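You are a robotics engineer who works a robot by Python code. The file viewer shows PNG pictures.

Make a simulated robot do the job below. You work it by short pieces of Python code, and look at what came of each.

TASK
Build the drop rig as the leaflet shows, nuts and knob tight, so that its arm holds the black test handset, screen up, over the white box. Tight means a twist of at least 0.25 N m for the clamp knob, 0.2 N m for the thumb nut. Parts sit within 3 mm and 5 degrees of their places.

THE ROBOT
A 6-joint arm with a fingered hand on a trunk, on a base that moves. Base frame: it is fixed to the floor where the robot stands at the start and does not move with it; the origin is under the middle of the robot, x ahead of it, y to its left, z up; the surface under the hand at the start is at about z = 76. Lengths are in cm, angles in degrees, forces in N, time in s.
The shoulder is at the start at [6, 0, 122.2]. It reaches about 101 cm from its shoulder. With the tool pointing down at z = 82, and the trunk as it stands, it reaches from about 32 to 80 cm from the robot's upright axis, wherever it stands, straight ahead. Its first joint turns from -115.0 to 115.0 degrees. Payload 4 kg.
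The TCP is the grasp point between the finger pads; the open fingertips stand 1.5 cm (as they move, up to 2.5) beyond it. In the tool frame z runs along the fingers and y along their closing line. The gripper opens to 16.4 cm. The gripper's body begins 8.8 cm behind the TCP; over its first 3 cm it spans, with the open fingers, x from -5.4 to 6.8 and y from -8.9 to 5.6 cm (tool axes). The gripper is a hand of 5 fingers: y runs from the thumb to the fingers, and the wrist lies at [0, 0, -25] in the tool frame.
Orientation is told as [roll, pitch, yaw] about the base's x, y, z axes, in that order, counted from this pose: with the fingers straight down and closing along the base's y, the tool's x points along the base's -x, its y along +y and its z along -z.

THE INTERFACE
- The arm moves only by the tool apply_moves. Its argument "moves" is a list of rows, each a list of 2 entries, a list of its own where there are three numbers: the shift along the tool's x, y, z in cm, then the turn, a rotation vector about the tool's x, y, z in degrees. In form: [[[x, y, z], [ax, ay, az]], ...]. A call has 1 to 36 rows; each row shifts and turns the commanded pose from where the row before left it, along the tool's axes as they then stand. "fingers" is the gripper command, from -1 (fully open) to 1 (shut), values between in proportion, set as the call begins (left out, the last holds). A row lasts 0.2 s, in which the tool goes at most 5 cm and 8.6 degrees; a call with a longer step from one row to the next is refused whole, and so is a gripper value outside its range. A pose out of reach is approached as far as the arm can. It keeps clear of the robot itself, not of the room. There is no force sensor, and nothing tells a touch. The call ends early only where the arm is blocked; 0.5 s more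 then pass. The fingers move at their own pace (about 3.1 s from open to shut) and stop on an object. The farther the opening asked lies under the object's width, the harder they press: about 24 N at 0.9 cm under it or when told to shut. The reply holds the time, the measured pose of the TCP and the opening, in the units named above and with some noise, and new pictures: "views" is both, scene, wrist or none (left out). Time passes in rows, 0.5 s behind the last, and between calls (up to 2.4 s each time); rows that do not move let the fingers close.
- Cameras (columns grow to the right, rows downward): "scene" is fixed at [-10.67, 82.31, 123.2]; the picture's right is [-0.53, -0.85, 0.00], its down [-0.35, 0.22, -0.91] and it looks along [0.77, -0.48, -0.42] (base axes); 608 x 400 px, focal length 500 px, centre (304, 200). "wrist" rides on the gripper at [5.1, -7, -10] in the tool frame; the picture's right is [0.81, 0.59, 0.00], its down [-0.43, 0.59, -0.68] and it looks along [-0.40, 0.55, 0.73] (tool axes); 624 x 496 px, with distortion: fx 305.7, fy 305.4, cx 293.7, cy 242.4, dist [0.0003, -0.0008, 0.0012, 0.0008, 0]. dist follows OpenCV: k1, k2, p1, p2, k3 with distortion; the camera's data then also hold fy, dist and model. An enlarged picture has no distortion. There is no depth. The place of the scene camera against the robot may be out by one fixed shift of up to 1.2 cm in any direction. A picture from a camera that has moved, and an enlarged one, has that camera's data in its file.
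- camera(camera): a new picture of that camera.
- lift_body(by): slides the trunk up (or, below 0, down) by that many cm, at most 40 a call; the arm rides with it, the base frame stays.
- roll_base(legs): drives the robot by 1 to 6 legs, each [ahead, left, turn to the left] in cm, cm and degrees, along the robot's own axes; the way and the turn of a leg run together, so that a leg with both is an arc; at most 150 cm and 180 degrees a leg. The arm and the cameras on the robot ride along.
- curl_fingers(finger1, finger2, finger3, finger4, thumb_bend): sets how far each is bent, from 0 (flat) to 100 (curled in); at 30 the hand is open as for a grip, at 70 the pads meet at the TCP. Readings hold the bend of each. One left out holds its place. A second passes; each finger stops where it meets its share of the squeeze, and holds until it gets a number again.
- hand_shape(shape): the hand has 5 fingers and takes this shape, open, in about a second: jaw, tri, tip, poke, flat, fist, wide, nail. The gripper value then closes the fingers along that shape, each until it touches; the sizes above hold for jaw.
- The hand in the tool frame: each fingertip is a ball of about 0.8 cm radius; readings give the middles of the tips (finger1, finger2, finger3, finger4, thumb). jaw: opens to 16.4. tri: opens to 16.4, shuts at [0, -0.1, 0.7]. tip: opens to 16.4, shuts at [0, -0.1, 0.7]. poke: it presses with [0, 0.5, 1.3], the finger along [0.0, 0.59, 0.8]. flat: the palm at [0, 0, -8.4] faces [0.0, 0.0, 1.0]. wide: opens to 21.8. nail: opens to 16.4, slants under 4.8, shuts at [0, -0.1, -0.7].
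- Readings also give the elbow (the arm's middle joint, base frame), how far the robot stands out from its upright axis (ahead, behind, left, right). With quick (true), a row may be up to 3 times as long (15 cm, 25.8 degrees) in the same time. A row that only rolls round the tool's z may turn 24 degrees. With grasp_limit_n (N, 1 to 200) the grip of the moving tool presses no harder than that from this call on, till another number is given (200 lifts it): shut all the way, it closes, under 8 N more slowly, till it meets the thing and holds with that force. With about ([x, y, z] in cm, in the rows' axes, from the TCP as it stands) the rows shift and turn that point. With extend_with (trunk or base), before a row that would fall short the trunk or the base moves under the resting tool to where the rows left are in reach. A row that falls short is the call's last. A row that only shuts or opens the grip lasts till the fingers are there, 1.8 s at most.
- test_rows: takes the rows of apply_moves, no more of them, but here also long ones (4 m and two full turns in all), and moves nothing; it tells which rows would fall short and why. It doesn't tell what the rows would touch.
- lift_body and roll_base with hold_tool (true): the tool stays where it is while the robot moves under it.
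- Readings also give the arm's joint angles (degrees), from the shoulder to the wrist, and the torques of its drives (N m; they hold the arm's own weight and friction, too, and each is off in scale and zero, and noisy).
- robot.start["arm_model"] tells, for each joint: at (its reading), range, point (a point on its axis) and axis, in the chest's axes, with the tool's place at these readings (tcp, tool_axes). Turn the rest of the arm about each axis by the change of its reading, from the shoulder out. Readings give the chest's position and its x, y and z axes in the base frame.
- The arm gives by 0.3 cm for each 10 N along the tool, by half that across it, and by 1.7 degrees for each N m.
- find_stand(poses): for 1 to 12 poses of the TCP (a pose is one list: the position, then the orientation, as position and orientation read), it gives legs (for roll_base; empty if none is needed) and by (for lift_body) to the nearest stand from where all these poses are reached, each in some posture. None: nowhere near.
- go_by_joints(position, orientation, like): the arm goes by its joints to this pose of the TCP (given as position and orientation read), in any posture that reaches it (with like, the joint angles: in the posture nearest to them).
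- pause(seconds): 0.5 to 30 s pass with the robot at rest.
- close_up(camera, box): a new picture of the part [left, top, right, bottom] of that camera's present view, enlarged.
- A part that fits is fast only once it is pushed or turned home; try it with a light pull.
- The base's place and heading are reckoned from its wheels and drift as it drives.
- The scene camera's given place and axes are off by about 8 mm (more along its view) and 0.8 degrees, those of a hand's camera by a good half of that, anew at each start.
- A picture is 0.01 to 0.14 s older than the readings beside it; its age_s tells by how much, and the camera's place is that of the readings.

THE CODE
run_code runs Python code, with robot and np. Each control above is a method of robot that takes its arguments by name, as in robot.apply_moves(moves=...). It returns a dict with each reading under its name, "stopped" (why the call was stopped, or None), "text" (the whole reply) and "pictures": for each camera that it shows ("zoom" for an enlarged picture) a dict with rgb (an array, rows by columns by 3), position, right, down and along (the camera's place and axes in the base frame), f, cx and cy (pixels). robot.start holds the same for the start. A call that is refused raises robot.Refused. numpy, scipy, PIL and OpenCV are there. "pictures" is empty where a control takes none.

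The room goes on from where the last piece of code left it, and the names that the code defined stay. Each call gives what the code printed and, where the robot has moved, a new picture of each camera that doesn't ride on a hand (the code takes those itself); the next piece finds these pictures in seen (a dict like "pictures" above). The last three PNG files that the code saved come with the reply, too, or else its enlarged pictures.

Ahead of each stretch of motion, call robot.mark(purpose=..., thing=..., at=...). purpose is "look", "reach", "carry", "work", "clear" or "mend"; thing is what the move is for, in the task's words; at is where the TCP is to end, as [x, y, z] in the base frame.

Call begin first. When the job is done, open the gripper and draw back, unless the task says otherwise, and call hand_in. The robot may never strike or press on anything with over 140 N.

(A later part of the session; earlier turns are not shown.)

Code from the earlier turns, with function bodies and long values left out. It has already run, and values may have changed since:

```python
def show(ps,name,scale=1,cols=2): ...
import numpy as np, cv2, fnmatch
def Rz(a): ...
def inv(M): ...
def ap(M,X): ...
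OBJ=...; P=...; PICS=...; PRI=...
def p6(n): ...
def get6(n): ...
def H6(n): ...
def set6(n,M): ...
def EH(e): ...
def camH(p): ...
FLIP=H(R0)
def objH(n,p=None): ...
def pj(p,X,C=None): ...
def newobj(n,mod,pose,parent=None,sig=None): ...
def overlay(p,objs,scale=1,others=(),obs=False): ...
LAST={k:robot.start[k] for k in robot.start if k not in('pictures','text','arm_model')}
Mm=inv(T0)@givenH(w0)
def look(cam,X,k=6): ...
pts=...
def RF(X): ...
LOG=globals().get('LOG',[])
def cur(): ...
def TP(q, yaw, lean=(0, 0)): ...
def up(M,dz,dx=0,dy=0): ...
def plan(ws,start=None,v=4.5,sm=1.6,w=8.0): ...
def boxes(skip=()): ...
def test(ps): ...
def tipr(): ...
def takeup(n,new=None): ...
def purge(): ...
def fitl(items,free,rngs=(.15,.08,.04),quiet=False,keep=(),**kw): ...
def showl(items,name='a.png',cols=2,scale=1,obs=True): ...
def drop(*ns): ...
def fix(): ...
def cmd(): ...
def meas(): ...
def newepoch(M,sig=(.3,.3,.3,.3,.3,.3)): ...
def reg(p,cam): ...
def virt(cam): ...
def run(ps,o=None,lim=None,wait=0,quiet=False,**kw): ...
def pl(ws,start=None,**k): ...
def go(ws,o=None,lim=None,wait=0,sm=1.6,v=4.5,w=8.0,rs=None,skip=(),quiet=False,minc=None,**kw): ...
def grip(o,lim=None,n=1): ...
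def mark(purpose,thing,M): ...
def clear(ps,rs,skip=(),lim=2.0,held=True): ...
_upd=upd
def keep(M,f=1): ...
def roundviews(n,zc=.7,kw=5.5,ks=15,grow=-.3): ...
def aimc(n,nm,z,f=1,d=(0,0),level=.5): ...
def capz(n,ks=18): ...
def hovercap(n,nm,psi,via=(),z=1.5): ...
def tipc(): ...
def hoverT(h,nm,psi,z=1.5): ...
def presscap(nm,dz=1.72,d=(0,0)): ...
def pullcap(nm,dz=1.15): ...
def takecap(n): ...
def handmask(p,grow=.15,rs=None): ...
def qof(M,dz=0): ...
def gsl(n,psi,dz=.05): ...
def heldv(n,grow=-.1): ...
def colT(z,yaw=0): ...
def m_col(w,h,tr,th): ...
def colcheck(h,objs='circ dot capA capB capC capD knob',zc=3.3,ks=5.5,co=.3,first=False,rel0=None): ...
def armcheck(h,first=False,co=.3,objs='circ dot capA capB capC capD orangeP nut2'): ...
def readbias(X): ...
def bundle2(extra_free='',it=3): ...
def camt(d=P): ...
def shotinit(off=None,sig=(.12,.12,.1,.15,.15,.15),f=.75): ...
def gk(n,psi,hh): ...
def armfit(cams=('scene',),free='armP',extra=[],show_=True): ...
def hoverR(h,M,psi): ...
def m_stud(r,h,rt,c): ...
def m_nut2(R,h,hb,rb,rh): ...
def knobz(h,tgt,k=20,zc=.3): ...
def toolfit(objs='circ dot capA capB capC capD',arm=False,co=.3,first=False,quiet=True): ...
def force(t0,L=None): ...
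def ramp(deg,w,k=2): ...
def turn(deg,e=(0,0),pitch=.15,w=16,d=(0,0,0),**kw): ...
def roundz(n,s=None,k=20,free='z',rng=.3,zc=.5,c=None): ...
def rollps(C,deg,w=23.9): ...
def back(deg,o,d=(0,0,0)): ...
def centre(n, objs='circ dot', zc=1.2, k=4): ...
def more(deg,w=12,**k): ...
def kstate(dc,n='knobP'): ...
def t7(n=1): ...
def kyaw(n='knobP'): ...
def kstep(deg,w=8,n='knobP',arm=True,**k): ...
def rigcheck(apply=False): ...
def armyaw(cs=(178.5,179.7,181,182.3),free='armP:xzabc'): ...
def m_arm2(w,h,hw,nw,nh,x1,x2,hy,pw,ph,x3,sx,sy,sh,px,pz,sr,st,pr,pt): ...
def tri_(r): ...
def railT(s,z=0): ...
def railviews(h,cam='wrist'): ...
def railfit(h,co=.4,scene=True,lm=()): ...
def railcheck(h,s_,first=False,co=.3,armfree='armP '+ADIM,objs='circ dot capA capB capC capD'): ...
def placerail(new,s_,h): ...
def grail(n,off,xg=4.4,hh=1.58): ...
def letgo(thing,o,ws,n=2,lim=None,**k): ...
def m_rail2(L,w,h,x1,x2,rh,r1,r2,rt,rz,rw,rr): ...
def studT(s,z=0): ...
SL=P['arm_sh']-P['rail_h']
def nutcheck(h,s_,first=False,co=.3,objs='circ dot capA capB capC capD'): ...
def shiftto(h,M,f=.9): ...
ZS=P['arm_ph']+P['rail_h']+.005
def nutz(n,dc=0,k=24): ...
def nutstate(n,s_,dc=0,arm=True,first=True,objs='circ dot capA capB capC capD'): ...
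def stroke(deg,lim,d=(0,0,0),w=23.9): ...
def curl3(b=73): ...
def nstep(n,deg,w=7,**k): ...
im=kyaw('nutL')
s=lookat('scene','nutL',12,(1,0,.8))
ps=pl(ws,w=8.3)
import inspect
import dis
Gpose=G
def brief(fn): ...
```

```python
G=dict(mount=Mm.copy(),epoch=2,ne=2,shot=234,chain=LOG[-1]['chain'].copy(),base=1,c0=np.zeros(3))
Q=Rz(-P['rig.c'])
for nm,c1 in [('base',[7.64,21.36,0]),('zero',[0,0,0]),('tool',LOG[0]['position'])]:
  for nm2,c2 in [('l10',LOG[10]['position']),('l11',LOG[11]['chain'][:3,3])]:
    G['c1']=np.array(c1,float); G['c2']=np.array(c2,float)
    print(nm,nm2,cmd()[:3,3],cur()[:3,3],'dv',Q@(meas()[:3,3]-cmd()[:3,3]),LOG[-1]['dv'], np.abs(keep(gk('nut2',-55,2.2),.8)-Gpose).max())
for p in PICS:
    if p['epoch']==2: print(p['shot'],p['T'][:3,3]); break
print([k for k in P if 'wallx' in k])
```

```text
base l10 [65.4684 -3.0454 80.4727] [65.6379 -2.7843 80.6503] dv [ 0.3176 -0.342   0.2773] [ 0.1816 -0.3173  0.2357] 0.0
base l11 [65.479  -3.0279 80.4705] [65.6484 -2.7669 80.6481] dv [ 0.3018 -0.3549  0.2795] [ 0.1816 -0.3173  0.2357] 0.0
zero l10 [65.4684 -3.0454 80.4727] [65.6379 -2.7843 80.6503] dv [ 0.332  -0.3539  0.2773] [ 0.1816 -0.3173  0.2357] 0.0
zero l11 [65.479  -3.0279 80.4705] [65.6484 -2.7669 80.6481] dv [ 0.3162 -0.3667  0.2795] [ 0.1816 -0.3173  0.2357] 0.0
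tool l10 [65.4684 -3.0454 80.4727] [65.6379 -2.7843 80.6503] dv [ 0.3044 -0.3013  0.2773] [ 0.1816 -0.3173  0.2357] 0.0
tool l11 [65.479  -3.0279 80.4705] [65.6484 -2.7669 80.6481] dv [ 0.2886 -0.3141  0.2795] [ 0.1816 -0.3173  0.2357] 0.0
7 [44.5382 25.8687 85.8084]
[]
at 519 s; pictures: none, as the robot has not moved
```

```python
for p in PICS:
    if p['shot'] in (5,6,7): print(p['id'],p['epoch'],p['shot'],p['T'][:3,3])
for nm,c1 in [('base',[7.64,21.36,0]),('zero',[0,0,0]),('tool',LOG[0]['position']),('t0',[49.59,15.47,99.47])]:
  for nm2,c2 in [('l5',LOG[5]['position']),('l4',LOG[4]['position']),('p7',[44.5382,25.8687,88.0])]:
    G['c1']=np.array(c1,float); G['c2']=np.array(c2,float)
    print(nm,nm2,cmd()[:3,3],cur()[:3,3],'dv',Q@(meas()[:3,3]-cmd()[:3,3]),LOG[-1]['dv'])
```

```text
61 1 6 [44.2851 25.767  87.8182]
62 1 6 [44.22 25.73 87.9 ]
63 1 6 [44.2851 25.767  87.8182]
64 1 6 [44.2851 25.767  87.8182]
65 1 6 [44.22 25.73 87.9 ]
66 2 7 [44.5382 25.8687 85.8084]
67 2 7 [44.5382 25.8687 85.8084]
68 2 7 [44.5382 25.8687 85.8084]
base l5 [65.6287 -2.9362 80.5074] [65.7982 -2.6751 80.685 ] dv [ 0.1299 -0.3911  0.2426] [ 0.1816 -0.3173  0.2357]
base l4 [65.6289 -2.936  80.5075] [65.7984 -2.6749 80.6851] dv [ 0.1296 -0.3911  0.2425] [ 0.1816 -0.3173  0.2357]
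base p7 [65.6291 -2.9378 80.5084] [65.7986 -2.6768 80.686 ] dv [ 0.13   -0.3894  0.2416] [ 0.1816 -0.3173  0.2357]
zero l5 [65.6287 -2.9362 80.5074] [65.7982 -2.6751 80.685 ] dv [ 0.1443 -0.4029  0.2426] [ 0.1816 -0.3173  0.2357]
zero l4 [65.6289 -2.936  80.5075] [65.7984 -2.6749 80.6851] dv [ 0.1441 -0.403   0.2425] [ 0.1816 -0.3173  0.2357]
zero p7 [65.6291 -2.9378 80.5084] [65.7986 -2.6768 80.686 ] dv [ 0.1445 -0.4012  0.2416] [ 0.1816 -0.3173  0.2357]
tool l5 [65.6287 -2.9362 80.5074] [65.7982 -2.6751 80.685 ] dv [ 0.1168 -0.3503  0.2426] [ 0.1816 -0.3173  0.2357]
tool l4 [65.6289 -2.936  80.5075] [65.7984 -2.6749 80.6851] dv [ 0.1165 -0.3504  0.2425] [ 0.1816 -0.3173  0.2357]
tool p7 [65.6291 -2.9378 80.5084] [65.7986 -2.6768 80.686 ] dv [ 0.1169 -0.3486  0.2416] [ 0.1816 -0.3173  0.2357]
t0 l5 [65.6287 -2.9362 80.5074] [65.7982 -2.6751 80.685 ] dv [ 0.146  -0.3602  0.2426] [ 0.1816 -0.3173  0.2357]
t0 l4 [65.6289 -2.936  80.5075] [65.7984 -2.6749 80.6851] dv [ 0.1458 -0.3603  0.2425] [ 0.1816 -0.3173  0.2357]
t0 p7 [65.6291 -2.9378 80.5084] [65.7986 -2.6768 80.686 ] dv [ 0.1462 -0.3585  0.2416] [ 0.1816 -0.3173  0.2357]
at 519 s; pictures: none, as the robot has not moved
```

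```python
from scipy.optimize import least_squares
def rs_(x):
    G['c2']=np.array([x[0],x[1],87.9]); G['c1']=np.array([x[2],x[3],0.])
    return np.r_[cmd()[:3,3]-[65.6,-2.986,80.514],cur()[:3,3]-[65.769,-2.724,80.692],Q@(meas()[:3,3]-cmd()[:3,3])-LOG[-1]['dv']]
r_=least_squares(rs_,[55,19,0,0],x_scale=10,diff_step=1e-2); print(r_.x,rs_(r_.x))
G['c1']=np.array([7.64,21.36,0]); print(Q@(meas()[:3,3]-cmd()[:3,3]),LOG[-1]['dv'])
G['base']=2; print(Q@(meas()[:3,3]-cmd()[:3,3]),LOG[-1]['dv']); G['base']=1
rs_(r_.x)
print(objH('rig')[:3,3])
```

```text
[55.1034 19.3073 53.2515 27.4861] [-0.0003  0.0005  0.0003  0.0002 -0.0004 -0.0001 -0.      0.      0.    ]
[ 0.1737 -0.3543  0.2357] [ 0.1816 -0.3173  0.2357]
[ 0.2841 -0.3222  0.2151] [ 0.1816 -0.3173  0.2357]
[56.8136 17.782  77.5347]
at 519 s; pictures: none, as the robot has not moved
```

```python
G['cmd']=cmd(); np.set_printoptions(precision=3,suppress=True)
print(cmd()[:3,3],cur()[:3,3], qof(cmd()))
hw,hs=roundviews('nut2',zc=.8,kw=4,ks=14,grow=-.4)
showl(hw+hs,cols=2,scale=.8); purge()
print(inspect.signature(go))
```

```text
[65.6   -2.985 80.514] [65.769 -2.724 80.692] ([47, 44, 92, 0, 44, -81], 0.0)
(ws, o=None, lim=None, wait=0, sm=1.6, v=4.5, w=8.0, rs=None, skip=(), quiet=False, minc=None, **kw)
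at 519 s; pictures: a.png
```

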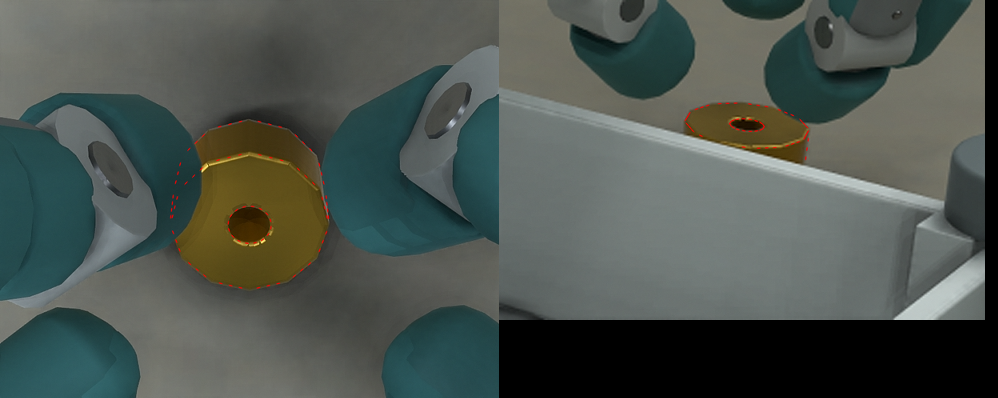

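```python
g=gk('nut2',-55,2.15); Tg=keep(g,.8); mark('reach','thumb nut',Tg)
go([(Tg,.5)],sm=1)
print('true-goal',(cur()[:3,3]-g[:3,3]).round(2))
X=inv(cur()@FLIP)@objH('nut2'); print('nut in hand',X[:3,3].round(2))
hw,hs=roundviews('nut2',zc=.8,kw=4,ks=14,grow=-.4)
showl(hw+hs,cols=2,scale=.8)
```

```text
t520.2 RF[  1.11 -22.66  77.89] yaw-55.1 dev[ 0.24 -0.23  0.09] rot[ 0.02 -0.14  0.32] open4.04 q[48, 47, 91, 0, 42, -82] tq[0.79, -24.42, -6.31, -0.09, -0.02, -0.09] 
true-goal [ 0.03  0.05 -0.  ]
nut in hand [ 0.   -0.06 -2.15]
at 520 s; pictures: scene, a.png
```

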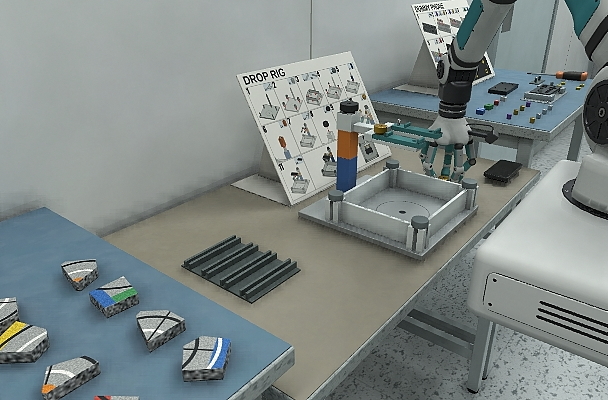

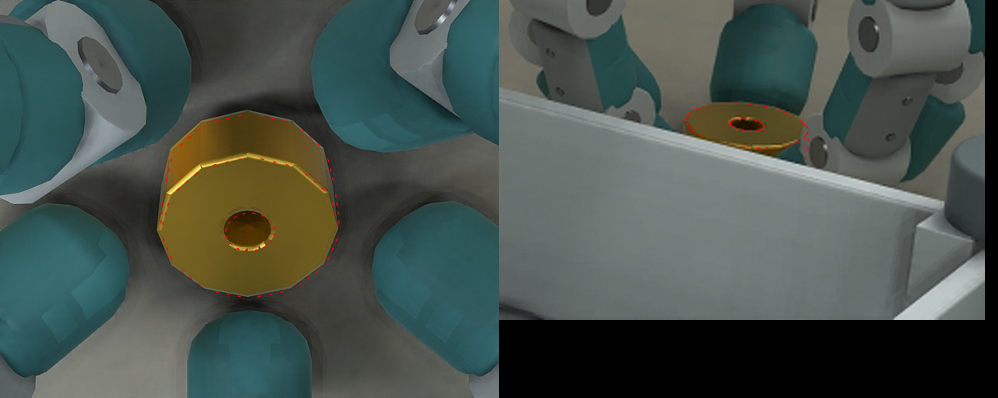

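```python
grip(0,lim=8,n=3)
print(tipr().round(2),tipc())
h=takeup('nut2'); print(h,get6(h))
hw,hs=roundviews(h,zc=.8,kw=4,ks=14,grow=-.4)
fitl(hw,h+':xyzc',rngs=(.15,.08,.05),thr=.7); print(get6(h)); showl(hw+hs,cols=2,scale=.8); drop(h); purge()
```

```text
t521.9 RF[  1.11 -22.66  77.89] yaw-55.1 dev[ 0.24 -0.23  0.12] rot[-0.06 -0.2   0.32] open1.98 q[48, 47, 91, 0, 42, -82] tq[0.65, -24.26, -5.99, -0.16, -0.09, -0.07] 
[1.93 1.89 1.66 1.73 1.7 ] (array([0.127, 0.016]), np.float64(1.786318697944386))
nut2h [ 0.002 -0.06  -2.148 -0.007  0.016 68.634]
w1017/nut2h 24/75 0.14mm; 
nut2h.x=-0.185(0.051) nut2h.y=-0.075(0.070) nut2h.z=-1.921(0.115) nut2h.c=67.510(4.642)
[-0.185 -0.075 -1.921 -0.007  0.016 67.51 ]
at 522 s; pictures: scene, a.png
```

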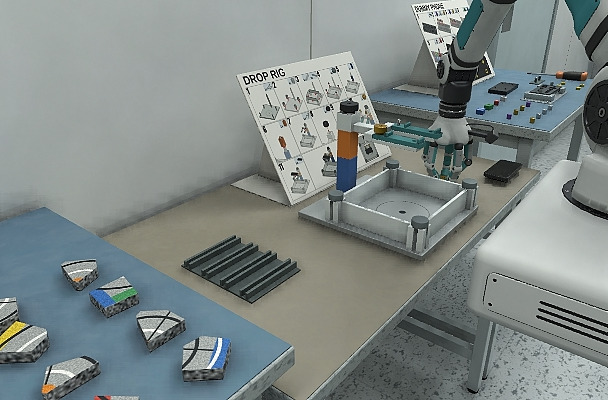

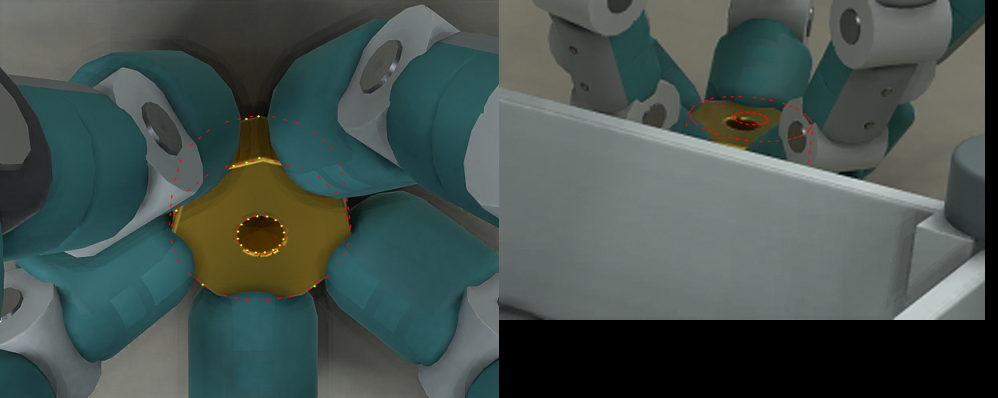

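```python
for l in LOG[-62:]:
    f_=np.array(l['fingertips']); print(l['shot'],l['time'],l['shape'],l['opening'],RF((EH(2)@l['chain'])[:3,3]).round(2),np.hypot(f_[:,0],f_[:,1]).round(2),f_[:,2].mean().round(2))
print({k:round(v,3) for k,v in P.items() if k.startswith('nut_')})
```

```text
175 381.3 jaw 3.34 [13.9  -0.01 98.25] [2.6  2.56 2.31 2.16 2.28] 0.59
176 382.7 jaw 3.28 [13.78 -0.01 98.25] [2.6  2.56 2.31 2.16 2.28] 0.59
177 383.6 tri 15.49 [13.78 -0.01 98.25] [11.25  8.3   8.58 10.89  8.65] 0.29
178 388.0 tri 4.83 [-5.9  43.1  80.53] [11.79  3.12  3.17 11.75  3.14] -0.04
179 389.2 tri 4.83 [-6.12 43.43 77.84] [11.79  3.12  3.17 11.55  3.14] 0.01
180 391.7 tri 2.01 [-6.12 43.43 77.84] [10.71  1.29  1.32 10.1   1.53] 0.29
181 393.7 tri 4.54 [-6.16 43.57 77.46] [11.91  3.06  2.99 11.79  2.97] -0.06
182 394.8 tri 4.53 [-6.22 44.2  77.56] [11.91  3.06  2.96 11.79  3.03] -0.04
183 396.5 tri 2.38 [-6.22 44.2  77.56] [11.13  1.87  1.91 11.23  1.74] 0.14
184 397.9 tri 2.39 [-6.22 41.7  80.56] [10.45  1.87  1.91  9.5   1.74] 0.43
185 401.5 tri 2.39 [-0.12  3.22 97.98] [10.45  1.87  1.83  9.42  1.96] 0.43
186 402.5 tri 2.39 [-0.24  3.2  97.24] [10.45  1.89  1.83  9.42  1.96] 0.45
187 403.8 tri 2.39 [-0.25  3.25 95.8 ] [10.45  1.89  1.83  9.42  1.96] 0.45
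188 404.7 tri 2.33 [-0.3   3.38 95.77] [10.45  1.95  1.83  9.42  1.96] 0.46
189 405.9 tri 2.33 [-0.3   3.38 94.79] [10.45  1.94  1.83  9.42  1.96] 0.45
190 408.6 tri 4.56 [-0.3   3.38 99.09] [11.72  3.08  3.09 11.91  3.14] 0.04
191 413.2 tri 4.56 [-5.98 33.65 80.39] [11.96  3.08  3.09 11.91  3.14] 0.01
192 414.4 tri 4.58 [-6.   33.92 77.47] [11.96  3.08  3.09 11.91  3.14] 0.01
193 416.1 tri 2.29 [-6.   33.92 77.47] [11.2   1.92  1.85 11.25  1.87] 0.14
194 420.8 tri 2.2 [-0.03 -3.39 97.76] [ 9.34  1.92  1.92 10.55  1.89] 0.49
195 421.7 tri 2.2 [ 0.02 -3.38 97.42] [ 9.34  1.82  1.92 10.55  1.89] 0.5
196 423.1 tri 2.2 [-0.05 -3.47 95.96] [ 9.34  1.82  1.92 10.55  1.89] 0.5
197 424.6 tri 2.29 [-0.05 -3.47 94.86] [ 9.34  1.87  1.82 10.55  1.84] 0.47
198 427.3 tri 4.45 [-2.05 -2.47 99.46] [11.74  3.    2.98 11.9   3.04] -0.07
199 428.2 jaw 15.44 [-2.05 -2.47 99.46] [9.09 8.85 8.77 9.06 8.91] 0.66
200 431.2 jaw 4.12 [-9.06 25.66 80.81] [2.32 2.39 2.35 2.31 2.72] 0.51
201 432.8 jaw 4.17 [-9.17 25.75 78.3 ] [2.96 2.88 2.89 2.96 2.86] 0.65
202 434.6 jaw 1.85 [-9.17 25.75 78.3 ] [1.7  1.93 2.   1.79 1.42] 0.65
203 436.2 jaw 3.25 [-9.19 25.9  78.1 ] [2.53 2.56 2.51 2.44 2.39] 0.68
204 437.4 jaw 2.05 [-9.19 25.9  78.1 ] [1.89 1.87 1.75 1.72 1.72] 0.64
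205 441.1 jaw 2.05 [ 4.19  3.54 98.36] [1.9  1.87 1.75 1.64 1.72] 0.67
206 441.9 jaw 2.05 [ 4.28  3.66 97.75] [1.9  1.87 1.75 1.64 1.72] 0.67
207 443.4 jaw 2.06 [ 4.25  3.62 96.6 ] [1.88 1.76 1.71 1.7  1.78] 0.68
208 446.0 jaw 2.04 [ 4.3   3.57 96.55] [1.9  1.78 1.71 1.7  1.78] 0.66
209 449.5 jaw 3.59 [ 4.3   3.57 96.6 ] [2.66 2.54 2.51 2.64 2.46] 0.69
210 454.1 jaw 1.97 [ 4.26  3.58 96.6 ] [1.87 1.84 1.94 1.75 1.81] 0.65
211 459.8 jaw 3.46 [ 4.26  3.58 96.6 ] [2.51 2.61 2.58 2.51 2.52] 0.69
212 464.0 jaw 2.09 [ 4.26  3.58 96.6 ] [1.57 1.76 1.95 1.88 1.82] 0.59
213 468.8 jaw 3.44 [ 4.26  3.58 96.6 ] [2.57 2.52 2.54 2.5  2.51] 0.71
214 473.4 jaw 2.06 [ 4.26  3.58 96.6 ] [1.84 1.81 1.79 1.87 1.69] 0.63
215 478.4 jaw 3.41 [ 4.26  3.58 96.6 ] [2.5  2.59 2.67 2.58 2.54] 0.67
216 482.6 jaw 1.99 [ 4.23  3.61 96.6 ] [1.77 1.79 1.78 1.74 1.74] 0.61
217 483.8 jaw 2.04 [ 4.23  3.61 96.6 ] [1.77 1.79 1.78 1.67 1.74] 0.65
218 485.2 jaw 1.94 [ 4.23  3.61 96.6 ] [1.64 1.58 1.5  1.35 1.21] 0.47
219 488.1 jaw 5.66 [ 4.23  3.61 96.2 ] [3.67 3.6  3.66 3.62 3.63] 0.66
220 488.9 jaw 5.66 [ 4.23  3.61 96.2 ] [3.67 3.6  3.66 3.62 3.63] 0.66
221 490.2 fingers 2.0 [ 4.23  3.61 96.2 ] [3.67 2.29 2.25 3.62 1.34] 0.77
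222 491.3 fingers 1.99 [ 4.23  3.61 96.2 ] [3.67 2.29 2.18 3.62 1.18] 0.81
223 492.9 jaw 6.4 [  4.24   3.62 100.  ] [5.34 3.58 3.72 5.36 3.56] 0.69
224 494.0 tri 15.61 [  4.24   3.62 100.  ] [11.14  8.77  8.76 11.36  8.88] 0.18
225 498.0 tri 5.17 [ 4.21  3.62 96.25] [11.7   3.41  3.37 11.66  3.37] 0.05
226 500.3 tri 2.42 [ 4.21  3.62 96.18] [ 9.64  1.95  1.82 10.12  1.61] 0.47
227 501.4 tri 2.41 [ 4.21  3.62 96.18] [ 9.39  1.82  1.71 10.12  1.61] 0.52
228 503.3 tri 2.41 [ 4.21  3.62 96.18] [ 9.39  1.86  1.71 10.12  1.61] 0.5
229 506.3 tri 4.27 [ 4.21  3.62 96.18] [11.66  2.87  2.93 11.66  2.88] 0.05
230 508.4 tri 2.63 [ 4.21  3.62 96.18] [ 9.98  1.97  1.85 10.36  1.66] 0.36
231 510.3 tri 2.63 [ 4.21  3.62 96.18] [9.39 1.84 1.82 9.34 1.66] 0.49
232 513.0 tri 4.42 [  2.    1.  100.2] [11.59  3.06  3.07 11.88  2.98] -0.02
233 513.9 jaw 15.7 [  2.    1.  100.2] [9.11 8.88 8.85 9.06 8.91] 0.65
234 518.6 jaw 4.04 [  1.3  -22.51  80.51] [2.88 2.77 2.71 2.72 2.79] 0.62
235 520.2 jaw 4.04 [  1.11 -22.66  77.89] [2.88 2.77 2.71 2.72 2.79] 0.62
236 521.9 jaw 1.98 [  1.11 -22.66  77.89] [1.93 1.89 1.66 1.73 1.7 ] 0.61
{'nut_R': np.float64(1.285), 'nut_h': np.float64(1.601), 'nut_hb': np.float64(0.487), 'nut_rb': np.float64(0.775), 'nut_rh': np.float64(0.345)}
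at 522 s; pictures: none, as the robot has not moved
```

```python
P[h+'.z']=-2.15; P[h+'.x']=-.13; P[h+'.y']=-.04
Th=hoverR(h,studT(1,SL+.7),40); print(RF(Th[:3,3]),qof(Th))
C=cmd()
ws=[(up(C,2.5),2.5),TP([*(.75*C[:3,3]+.25*Th[:3,3])[:2],94],-25),TP([*(.4*C[:3,3]+.6*Th[:3,3])[:2],100.6],10),up(Th,2.2),(Th,1.5)]
ps=pl(ws); print(len(ps)); print(clear(ps)); print(test(ps))
```

```text
[ 4.56  -3.617 98.216] ([29, 15, 108, 0, 57, -158], 0.0)
39
Traceback (most recent call last):
  File "code271", line 5, in <module>
    ps=pl(ws); print(len(ps)); print(clear(ps)); print(test(ps))
                                     ~~~~~^^^^
TypeError: clear() missing 1 required positional argument: 'rs'
at 522 s; pictures: none, as the robot has not moved
```

```python
ws=[(up(C,2.5),2.5),TP([1.5,-19.5,93],-25),TP([2.8,-12,100.6],10),up(Th,2.2),(Th,1.5)]
ps=pl(ws); print(len(ps)); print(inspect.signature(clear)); print(clear(ps,tri_(2) if 0 else [2]*5,(),3)); print(test(ps))
```

```text
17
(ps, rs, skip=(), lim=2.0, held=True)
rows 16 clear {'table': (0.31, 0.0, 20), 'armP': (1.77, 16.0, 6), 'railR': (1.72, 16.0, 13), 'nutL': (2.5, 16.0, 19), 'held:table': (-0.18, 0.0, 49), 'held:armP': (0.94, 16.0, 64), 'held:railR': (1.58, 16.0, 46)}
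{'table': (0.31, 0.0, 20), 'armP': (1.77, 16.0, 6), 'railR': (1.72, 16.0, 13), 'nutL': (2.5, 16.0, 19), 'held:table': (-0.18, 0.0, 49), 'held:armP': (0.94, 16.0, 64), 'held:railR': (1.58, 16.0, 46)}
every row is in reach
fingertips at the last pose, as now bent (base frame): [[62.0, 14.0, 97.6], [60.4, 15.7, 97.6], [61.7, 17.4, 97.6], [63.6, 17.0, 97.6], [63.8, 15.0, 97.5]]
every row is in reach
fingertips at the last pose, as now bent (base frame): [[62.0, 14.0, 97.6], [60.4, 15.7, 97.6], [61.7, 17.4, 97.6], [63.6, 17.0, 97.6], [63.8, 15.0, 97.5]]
at 522 s; pictures: scene
```

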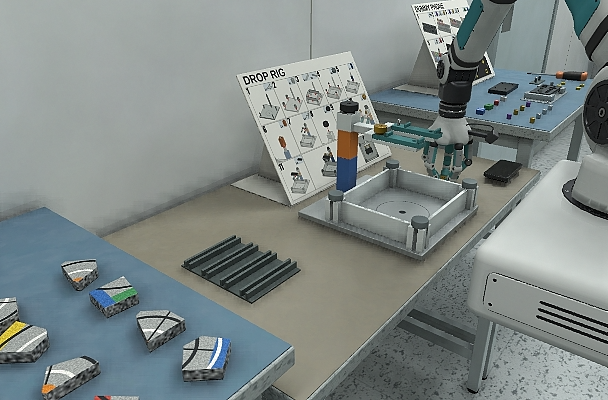

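```python
mark('carry','thumb nut',Th); run(ps)
print(tipr().round(2))
nutcheck(h,1,first=True,co=.5)
```

```text
t526.1 RF[ 4.56 -3.62 98.22] yaw40.0 dev[ 0.05 -0.23  0.12] rot[ 0.21 -0.09  0.13] open2.06 q[30, 16, 108, 0, 57, -159] tq[0.82, -16.6, -7.66, -0.13, -0.09, -0.12] 
[1.94 1.89 1.9  1.65 1.67]
shift wrist circ [-0.02  0.16] q4.5; shift wrist dot [0.02 0.07] q4.7; 
shift wrist nut2h [0.04 0.14] q1.8; 
shift scene nut2h [ 0.03 -0.05] q1.6; 
w1019/nut2h 30/78 0.08mm; s1020/nut2h 35/110 0.08mm; w1021/circ 72/76 0.05mm; w1022/dot 32/32 0.08mm; w1023/capC 36/45 0.17mm; w1024/capD 24/24 0.08mm; w1025/railL 29/125 0.18mm; w1026/railL 29/140 0.17mm; w1027/railR 16/110 0.10mm; w1028/railR 2/130 0.03mm; 
nut2h.x=-0.042(0.015) nut2h.y=0.063(0.015) nut2h.z=-2.114(0.009) nut2h.a=-0.285(0.423) nut2h.b=-0.333(0.534) nut2h.c=68.225(2.189) s237.x=0.047(0.007) s237.y=-0.056(0.008) s237.z=0.026(0.007) s237.a=0.227(0.025) s237.b=-0.067(0.022) s237.c=0.009(0.017)
true-cmd [ 0.026 -0.068  0.026] [ 0.19 -0.14  0.01] true-read [-0.02  0.16 -0.1 ] [-0.01 -0.05 -0.13]
rel [ -0.034  -0.074   2.067  -0.095   0.434 -72.92 ] axis [-0.106 -0.05   2.682] tcp over seat 4.182
at 526 s; pictures: scene, a.png
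```

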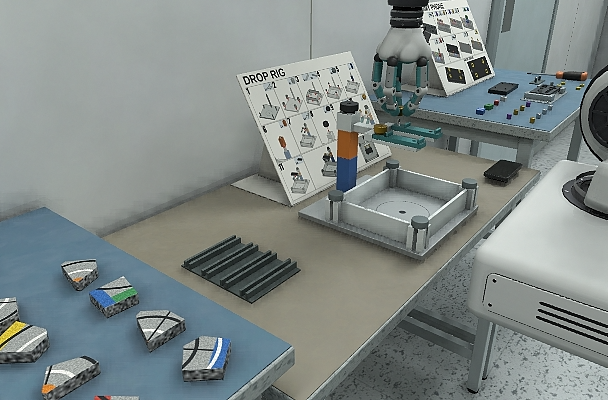

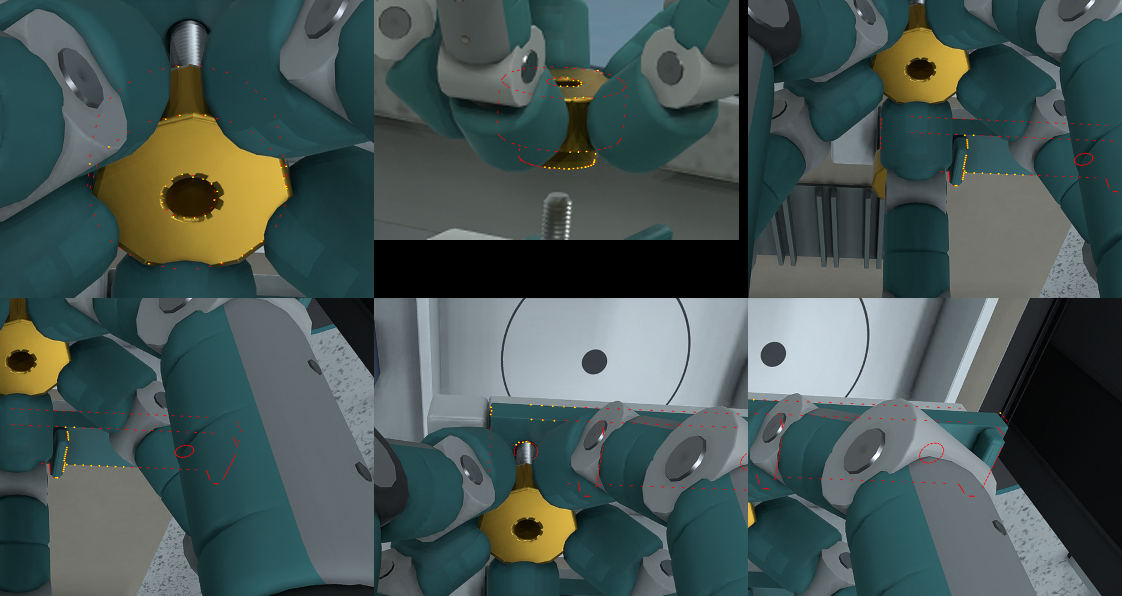

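```python
print(get6('armP'),SL,ZS,[k for k in OBJ if 'stud' in k]); print(studT(1)[:3,:3],RF(studT(1)[:3,3]),RF(objH(h)[:3,3]))
s=look('scene',ap(studT(1),[0,0,1.2]),18)
im=overlay(s,[h,'armP','railR','railL','nutL'],1,[],False)
pts=[pj(s,ap(studT(1),[0,0,z])) for z in (0,SL)]+[pj(s,ap(objH(h),[0,0,z])) for z in (0,1.6)]
print(pts)
show([im],'a.png',1.4,1)
```

```text
[ 13.949   0.039  14.915   0.084  -0.144 181.154] 1.3054828777327756 1.6403456172565676 ['stud']
Traceback (most recent call last):
  File "code274", line 1, in <module>
    print(get6('armP'),SL,ZS,[k for k in OBJ if 'stud' in k]); print(studT(1)[:3,:3],RF(studT(1)[:3,3]),RF(objH(h)[:3,3]))
                                                                                                           ~~~~^^^
TypeError: 'NoneType' object is not subscriptable
at 526 s; pictures: none, as the robot has not moved
```

```python
Xn=objH(h,virt('scene')); print(studT(1)[:3,:3],RF(studT(1)[:3,3]),RF(Xn[:3,3]), OBJ['stud'], get6('stud'))
s=look('scene',ap(studT(1),[0,0,1.2]),18)
im=overlay(s,[h,'armP','railR','railL','nutL'],1,[],False)
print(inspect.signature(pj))
pts=[pj(s,ap(studT(1),[0,0,z])) for z in (0,SL)]+[pj(s,ap(Xn,[0,0,z])) for z in (0,1.6)]
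print(pts)
show([im],'a.png',1.4,1)
```

```text
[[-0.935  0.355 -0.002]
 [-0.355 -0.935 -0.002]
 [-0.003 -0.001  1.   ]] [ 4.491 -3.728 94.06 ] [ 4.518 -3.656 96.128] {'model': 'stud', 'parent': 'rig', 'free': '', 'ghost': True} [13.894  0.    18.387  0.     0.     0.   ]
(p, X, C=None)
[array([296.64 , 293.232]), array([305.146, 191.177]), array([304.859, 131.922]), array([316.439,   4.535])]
at 526 s; pictures: a.png
```

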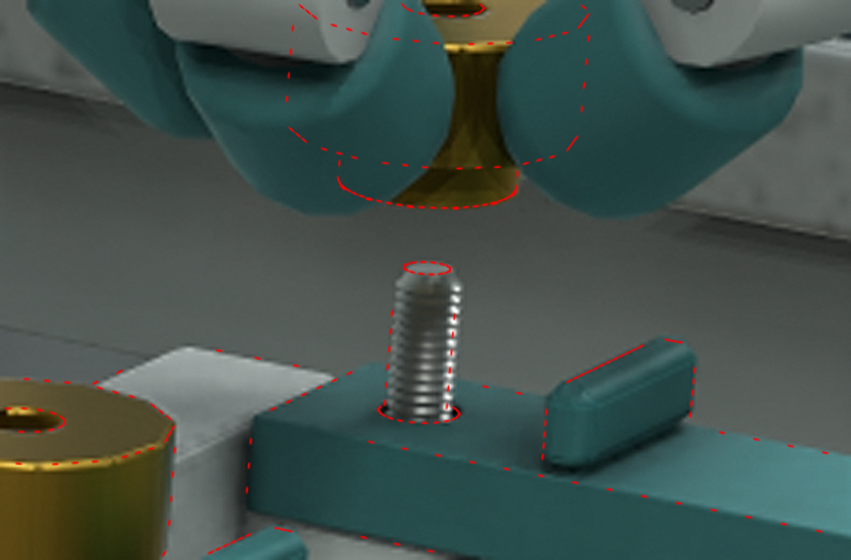

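```python
purge()
Tg=shiftto(h,studT(1,SL+.2),.9); mark('carry','thumb nut',Tg)
go([(Tg,.4)],sm=1)
nutcheck(h,1)
```

```text
t526.9 RF[ 4.53 -3.68 97.65] yaw40.0 dev[ 0.15 -0.23  0.09] rot[ 0.21 -0.09  0.13] open2.06 q[30, 16, 108, 0, 56, -159] tq[0.45, -17.56, -7.45, -0.16, -0.2, -0.02] 
shift wrist circ [ 0.1  -0.08] q4.5; shift wrist dot [0.04 0.02] q4.7; 
shift wrist nut2h [0.04 0.01] q1.8; 
shift scene nut2h [ 0.03 -0.03] q1.5; 
w1030/nut2h 29/78 0.10mm; s1031/nut2h 33/110 0.08mm; w1032/circ 71/79 0.04mm; w1033/dot 32/32 0.06mm; w1034/capC 38/48 0.15mm; w1035/capD 26/26 0.06mm; w1036/railL 36/122 0.10mm; w1037/railL 37/140 0.06mm; w1038/railR 9/96 0.05mm; w1039/railR 6/130 0.10mm; 
nut2h.x=-0.042(0.013) nut2h.y=0.075(0.015) nut2h.z=-2.118(0.008) nut2h.a=-0.115(0.423) nut2h.b=-0.396(0.493) nut2h.c=69.256(2.385) s238.x=0.108(0.007) s238.y=-0.053(0.008) s238.z=0.046(0.006) s238.a=0.225(0.026) s238.b=-0.028(0.022) s238.c=-0.008(0.017)
true-cmd [ 0.084 -0.086  0.046] [ 0.2  -0.1  -0.01] true-read [-0.06  0.14 -0.04] [-0.   -0.01 -0.14]
rel [ -0.052   0.002   1.521  -0.279   0.338 -71.907] axis [-0.133  0.035  2.139] tcp over seat 3.639
at 527 s; pictures: scene, a.png
```

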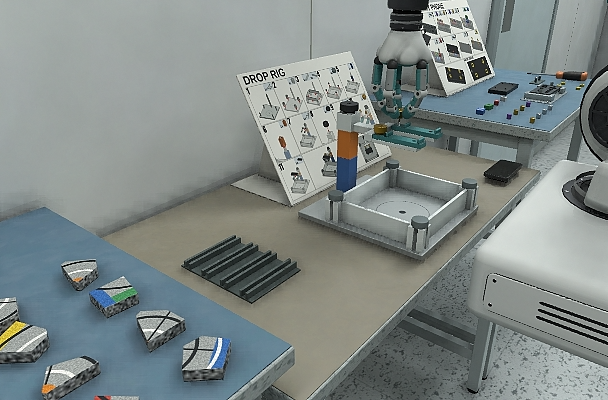

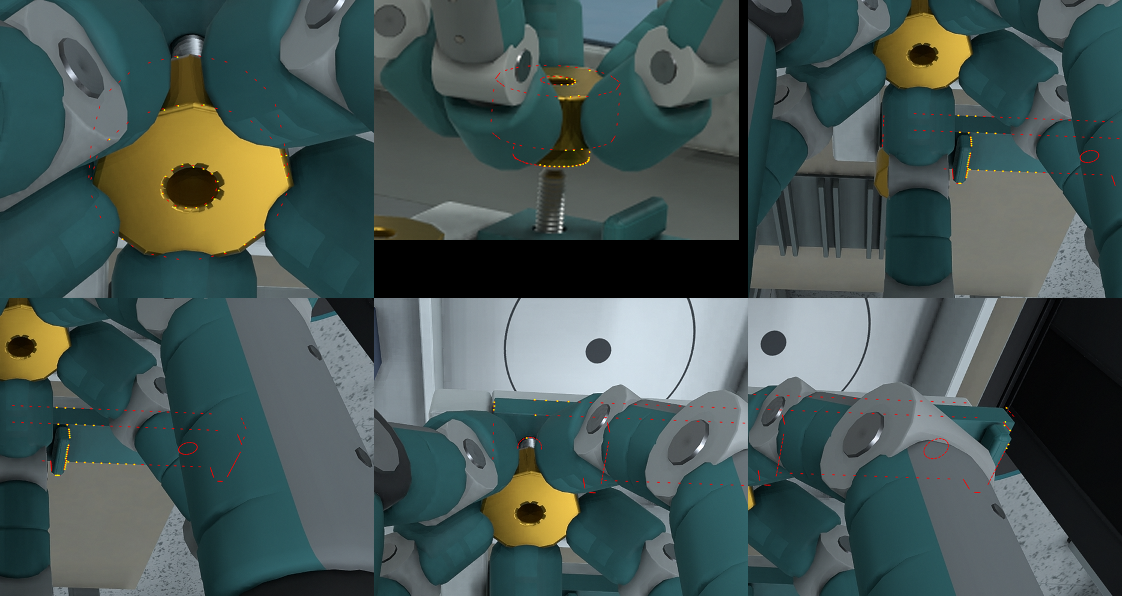

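```python
T0k=np.array(LAST['joint torques'])
C=cmd(); A_=up(C,-.12,-.06,0); Tg=up(C,-1.13,-.07,0); mark('carry','thumb nut',Tg)
go([(A_,.3),(Tg,.4)],sm=1)
print('F',force(T0k),tipr().round(2))
nutcheck(h,1)
```

```text
t528.0 RF[ 4.46 -3.68 96.52] yaw40.0 dev[ 0.16 -0.27  0.09] rot[ 0.13 -0.15  0.13] open2.02 q[30, 17, 108, 0, 55, -159] tq[0.66, -16.28, -6.08, -0.17, 0.36, -0.04] 
F [ 1.9 -0.8  1.5] [1.74 1.89 1.9  1.65 1.67]
shift wrist circ [0.   0.04] q4.5; shift wrist dot [ 0.04 -0.02] q4.7; 
shift wrist nut2h [0.02 0.  ] q2.0; 
shift scene nut2h [ 0.05 -0.06] q1.4; 
w1040/nut2h 29/78 0.11mm; s1041/nut2h 32/110 0.08mm; w1042/circ 73/84 0.04mm; w1043/dot 32/32 0.07mm; w1044/capC 39/48 0.15mm; w1045/capD 27/27 0.09mm; w1046/railL 44/119 0.07mm; w1047/railL 44/140 0.07mm; w1048/railR 1/81 0.04mm; w1049/railR 12/123 0.09mm; 
nut2h.x=-0.071(0.013) nut2h.y=0.064(0.015) nut2h.z=-2.114(0.007) nut2h.a=-0.067(0.426) nut2h.b=0.536(0.496) nut2h.c=68.537(2.509) s239.x=0.110(0.007) s239.y=-0.016(0.008) s239.z=0.045(0.005) s239.a=0.215(0.028) s239.b=-0.074(0.023) s239.c=-0.012(0.017)
true-cmd [ 0.098 -0.051  0.045] [ 0.18 -0.14 -0.01] true-read [-0.06  0.22 -0.04] [ 0.05  0.01 -0.15]
rel [  0.02   -0.005   0.394   0.294  -0.378 -72.628] axis [-0.076  0.002  1.008] tcp over seat 2.508
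at 528 s; pictures: scene, a.png
```

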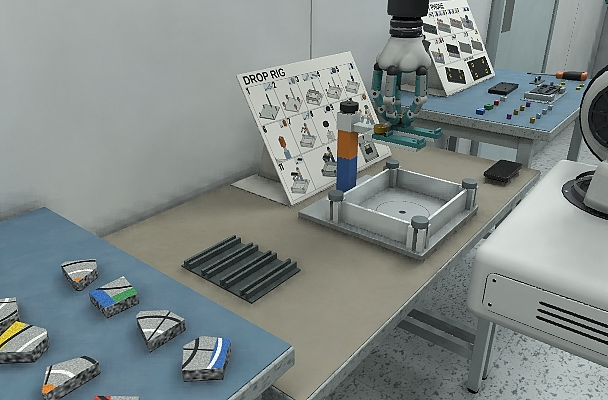

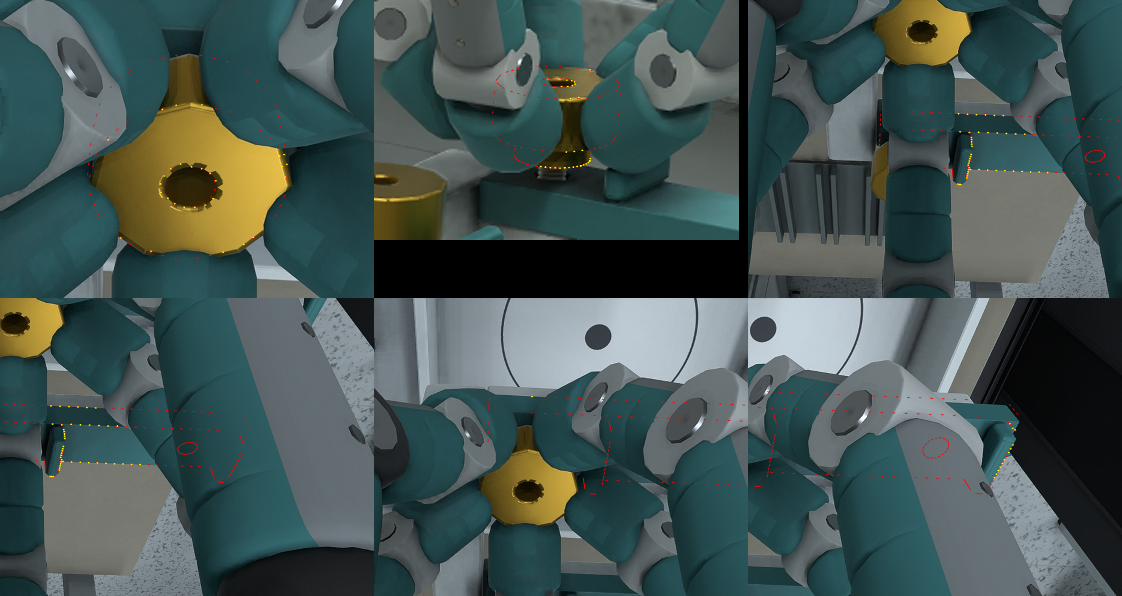

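```python
Xr=inv(objH('armP'))@objH(h,virt('scene')); c_=np.degrees(np.arctan2(Xr[1,0],Xr[0,0]))
newobj('nutR','nut',[P['arm_sx'],P['arm_sy'],ZS+.39,0,0,c_],'armP'); OBJ['nutR']['free']=''; OBJ[h]['ghost']=True
print(OBJ['nutR'],get6('nutR'),OBJ['nutL'])
C=cmd(); D_=up(C,0,-.06,0); mark('work','thumb nut',D_)
run([C]+rollps(D_,326,20))
print('F',force(T0k),t7(),tipr().round(2))
show([nutz('nutR',326)],'a.png',1.2,1)
```

```text
{'model': 'nut', 'parent': 'armP', 'free': ''} [  9.528   3.573   2.03    0.      0.    -72.628] {'model': 'nut', 'parent': 'armP', 'free': ''}
t532.4 RF[ 4.4  -3.68 96.52] yaw74.0 dev[ 0.24 -0.21 -0.  ] rot[-0.12 -0.07 -0.27] open2.00 q[29, 17, 109, 0, 54, 168] tq[1.79, -17.57, -6.03, -0.75, 0.87, 0.01] 
F [ 4.8  0.5 -1.3] 0.01 [1.86 1.89 1.9  1.65 1.69]
shift scene nutR [0.04 0.09] q0.8; 
nutR over seat 0.316(0.007) 16
at 532 s; pictures: scene, a.png
```

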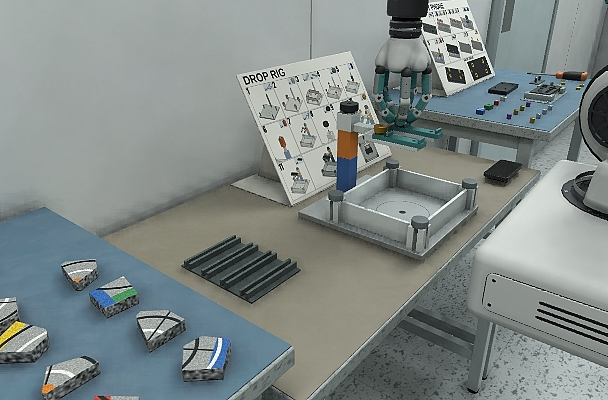

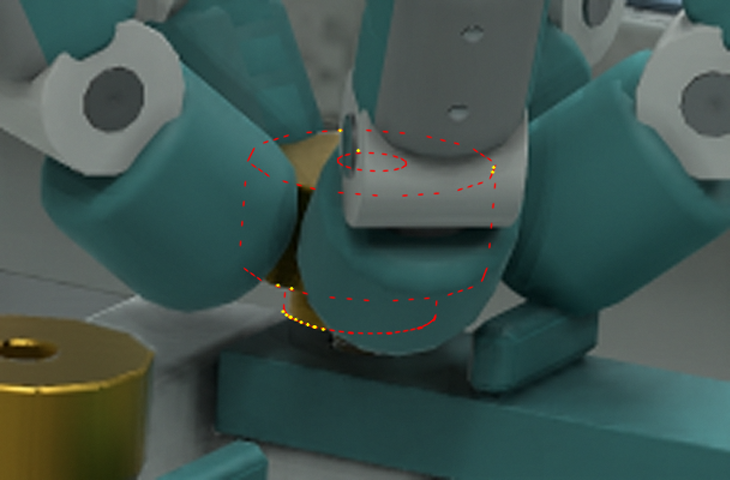

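```python
back(330,3.5,(0,0,.03))
X,zt=nutstate('nutR',1)
```

```text
t537.1 RF[ 4.4  -3.68 96.55] yaw44.0 dev[-0.02 -0.24  0.18] rot[ 0.07 -0.07  0.13] open3.57 q[30, 17, 109, 0, 55, -163] tq[0.95, -16.78, -7.24, -0.08, 0.03, -0.08] 
shift wrist circ [0.14 0.15] q4.5; shift wrist dot [0.12 0.07] q4.7; 
arm [ 13.95   0.09  14.91  -0.03  -0.13 181.74] nut [   0.047    0.004    0.303    0.       0.    -393.381] axis-nut [-0.057  0.034] tcp over seat 2.497
true-cmd [ 0.018 -0.06   0.009] [ 0.04 -0.2  -0.57] true-read [ 0.03  0.18 -0.17] [-0.03 -0.12 -0.7 ]
at 537 s; pictures: scene, a.png
```

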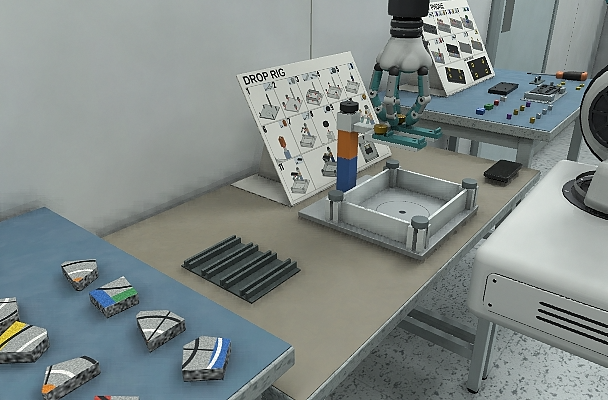

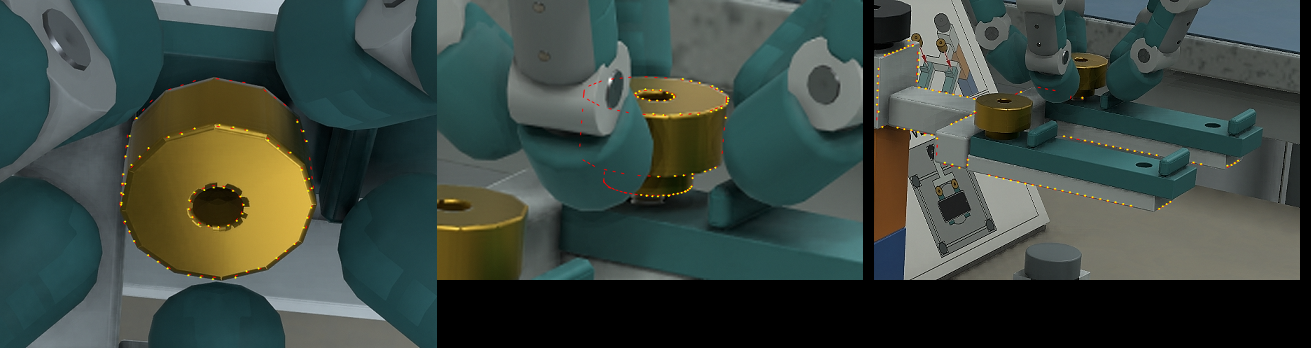

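```python
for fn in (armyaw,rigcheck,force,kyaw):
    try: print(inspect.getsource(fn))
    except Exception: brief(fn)
```

```text
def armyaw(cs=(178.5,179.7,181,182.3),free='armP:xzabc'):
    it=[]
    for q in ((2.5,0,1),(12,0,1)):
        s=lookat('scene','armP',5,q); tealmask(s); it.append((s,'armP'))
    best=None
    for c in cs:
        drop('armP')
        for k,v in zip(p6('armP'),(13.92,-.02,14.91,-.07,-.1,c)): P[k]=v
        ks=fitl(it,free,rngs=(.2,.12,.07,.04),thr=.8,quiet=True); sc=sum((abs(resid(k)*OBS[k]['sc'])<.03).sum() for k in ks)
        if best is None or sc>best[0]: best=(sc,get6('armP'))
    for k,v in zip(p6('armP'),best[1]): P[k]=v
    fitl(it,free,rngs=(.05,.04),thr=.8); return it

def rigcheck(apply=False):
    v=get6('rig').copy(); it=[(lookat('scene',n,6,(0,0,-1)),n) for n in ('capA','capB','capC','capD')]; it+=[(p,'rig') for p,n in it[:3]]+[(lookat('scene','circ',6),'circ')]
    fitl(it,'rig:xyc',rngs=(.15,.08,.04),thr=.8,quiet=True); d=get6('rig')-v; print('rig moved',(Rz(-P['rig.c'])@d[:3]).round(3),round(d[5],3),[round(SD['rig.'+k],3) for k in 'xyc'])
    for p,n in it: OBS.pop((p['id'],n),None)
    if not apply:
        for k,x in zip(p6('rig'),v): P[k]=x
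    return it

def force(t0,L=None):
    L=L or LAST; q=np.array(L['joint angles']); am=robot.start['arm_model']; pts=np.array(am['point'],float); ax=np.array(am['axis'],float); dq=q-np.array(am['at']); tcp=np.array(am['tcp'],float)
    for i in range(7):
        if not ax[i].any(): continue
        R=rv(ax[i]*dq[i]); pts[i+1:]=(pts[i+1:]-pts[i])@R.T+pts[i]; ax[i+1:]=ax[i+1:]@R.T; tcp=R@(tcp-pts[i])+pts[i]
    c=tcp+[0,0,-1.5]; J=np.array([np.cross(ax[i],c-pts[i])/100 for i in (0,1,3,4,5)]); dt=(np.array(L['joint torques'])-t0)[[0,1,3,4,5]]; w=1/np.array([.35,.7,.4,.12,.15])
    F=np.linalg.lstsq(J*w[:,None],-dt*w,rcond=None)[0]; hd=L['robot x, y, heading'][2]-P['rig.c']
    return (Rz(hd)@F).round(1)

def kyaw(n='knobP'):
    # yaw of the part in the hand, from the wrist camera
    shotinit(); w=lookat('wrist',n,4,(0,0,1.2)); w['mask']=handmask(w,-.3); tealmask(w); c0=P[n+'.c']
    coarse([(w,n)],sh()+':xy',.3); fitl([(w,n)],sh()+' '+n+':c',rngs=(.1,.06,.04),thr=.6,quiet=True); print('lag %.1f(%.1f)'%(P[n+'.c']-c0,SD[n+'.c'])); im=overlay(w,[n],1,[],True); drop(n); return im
at 537 s; pictures: none, as the robot has not moved
```

```python
a0=get6('armP').copy(); pri0={k:PRI[k] for k in p6('armP')}
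it=armyaw((180.5,181.2,182)); print(get6('armP'),a0)
showl(it,cols=2,scale=.9); drop('armP'); rigcheck(); purge()
print(get6('railL'),get6('railR'),get6('nutL'))
```

```text
s1062/armP 110/120 0.13mm; s1063/armP 104/114 0.15mm; 
armP.x=13.939(0.010) armP.z=14.903(0.008) armP.a=0.196(0.119) armP.b=-0.146(0.073) armP.c=181.481(0.134)
[ 13.939  -0.02   14.903   0.196  -0.146 181.481] [ 13.946   0.089  14.911  -0.026  -0.128 181.741]
rig moved [ 0.005 -0.022  0.   ] 0.012 [np.float64(0.005), np.float64(0.005), np.float64(0.019)]
[ 9.561 -3.546  0.765  0.     0.    -0.881] [9.571 3.558 0.76  0.    0.    0.059] [    9.517    -3.591     1.628     0.        0.    -1659.783]
at 537 s; pictures: a.png
```

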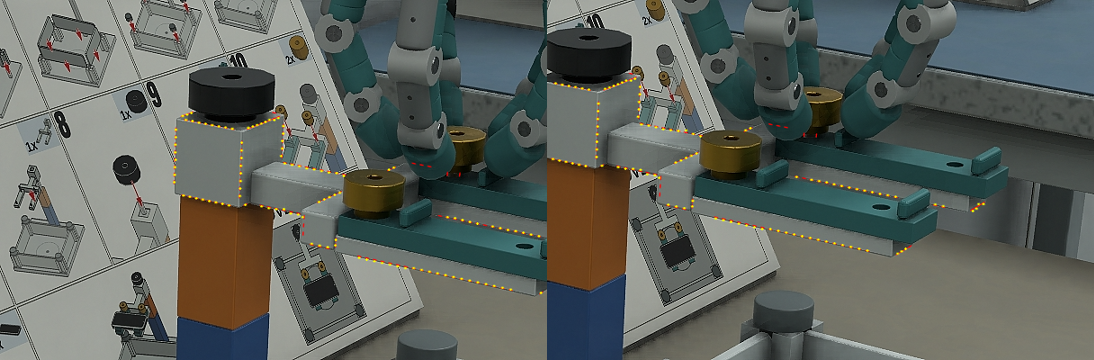

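```python
for k,v in pri0.items(): PRI[k]=v
set6('armP',H6('armP')) if 0 else None
mark('work','thumb nut',up(cmd(),0,.04,.15))
stroke(330,8,(.04,.15,0))
print('F',force(T0k),t7(),tipr().round(2))
show([nutz('nutR',330)],'a.png',1,1)
it=armyaw((180,180.7,181.4)); print(get6('armP')); drop('armP'); purge()
```

```text
t541.9 RF[ 4.44 -3.53 96.55] yaw74.0 dev[-0.03 -0.25 -0.02] rot[ 0.1  -0.03 -0.17] open2.20 q[30, 17, 109, 0, 54, 167] tq[-0.47, -17.93, -8.62, 0.24, -0.77, 0.0] 
F [-2.8 -0.6 -0.3] 0.0 [1.82 1.76 1.78 1.86 1.83]
shift scene nutR [-0.13  0.13] q0.9; 
nutR over seat 0.131(0.007) 17
s1070/armP 112/121 0.12mm; s1071/armP 103/113 0.13mm; 
armP.x=13.958(0.010) armP.z=14.906(0.008) armP.a=0.105(0.119) armP.b=-0.137(0.071) armP.c=180.355(0.131)
[ 13.958  -0.02   14.906   0.105  -0.137 180.355]
at 542 s; pictures: scene, a.png
```

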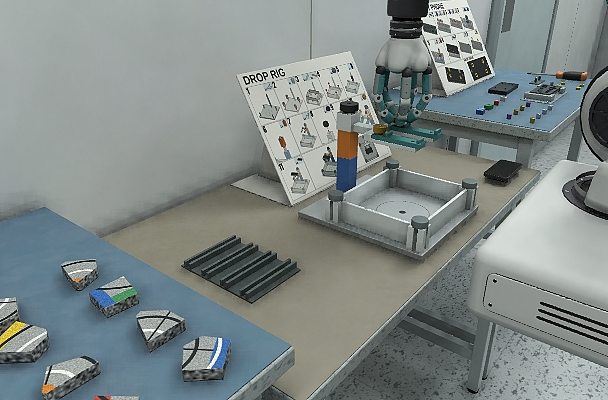

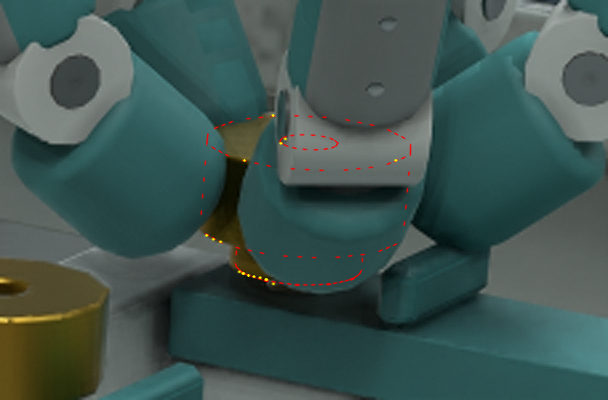

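```python
back(330,3.5)
P['nutR.z']=ZS+.21
X,zt=nutstate('nutR',1)
```

```text
t546.7 RF[ 4.44 -3.53 96.55] yaw44.0 dev[-0.09 -0.25  0.03] rot[ 0.07 -0.07  0.53] open3.52 q[29, 17, 109, 0, 55, -163] tq[0.47, -17.78, -6.96, -0.09, -0.25, -0.02] 
shift wrist circ [ 0.17 -0.15] q4.4; shift wrist dot [ 0.12 -0.05] q4.7; 
arm [ 13.94   0.02  14.9    0.07  -0.09 180.42] nut [   0.026   -0.012    0.225    0.       0.    -720.919] axis-nut [0.036 0.075] tcp over seat 2.543
true-cmd [-0.002 -0.006  0.043] [ 0.11 -0.12  0.03] true-read [0.09 0.24 0.02] [ 0.04 -0.05 -0.51]
at 547 s; pictures: scene, a.png
```

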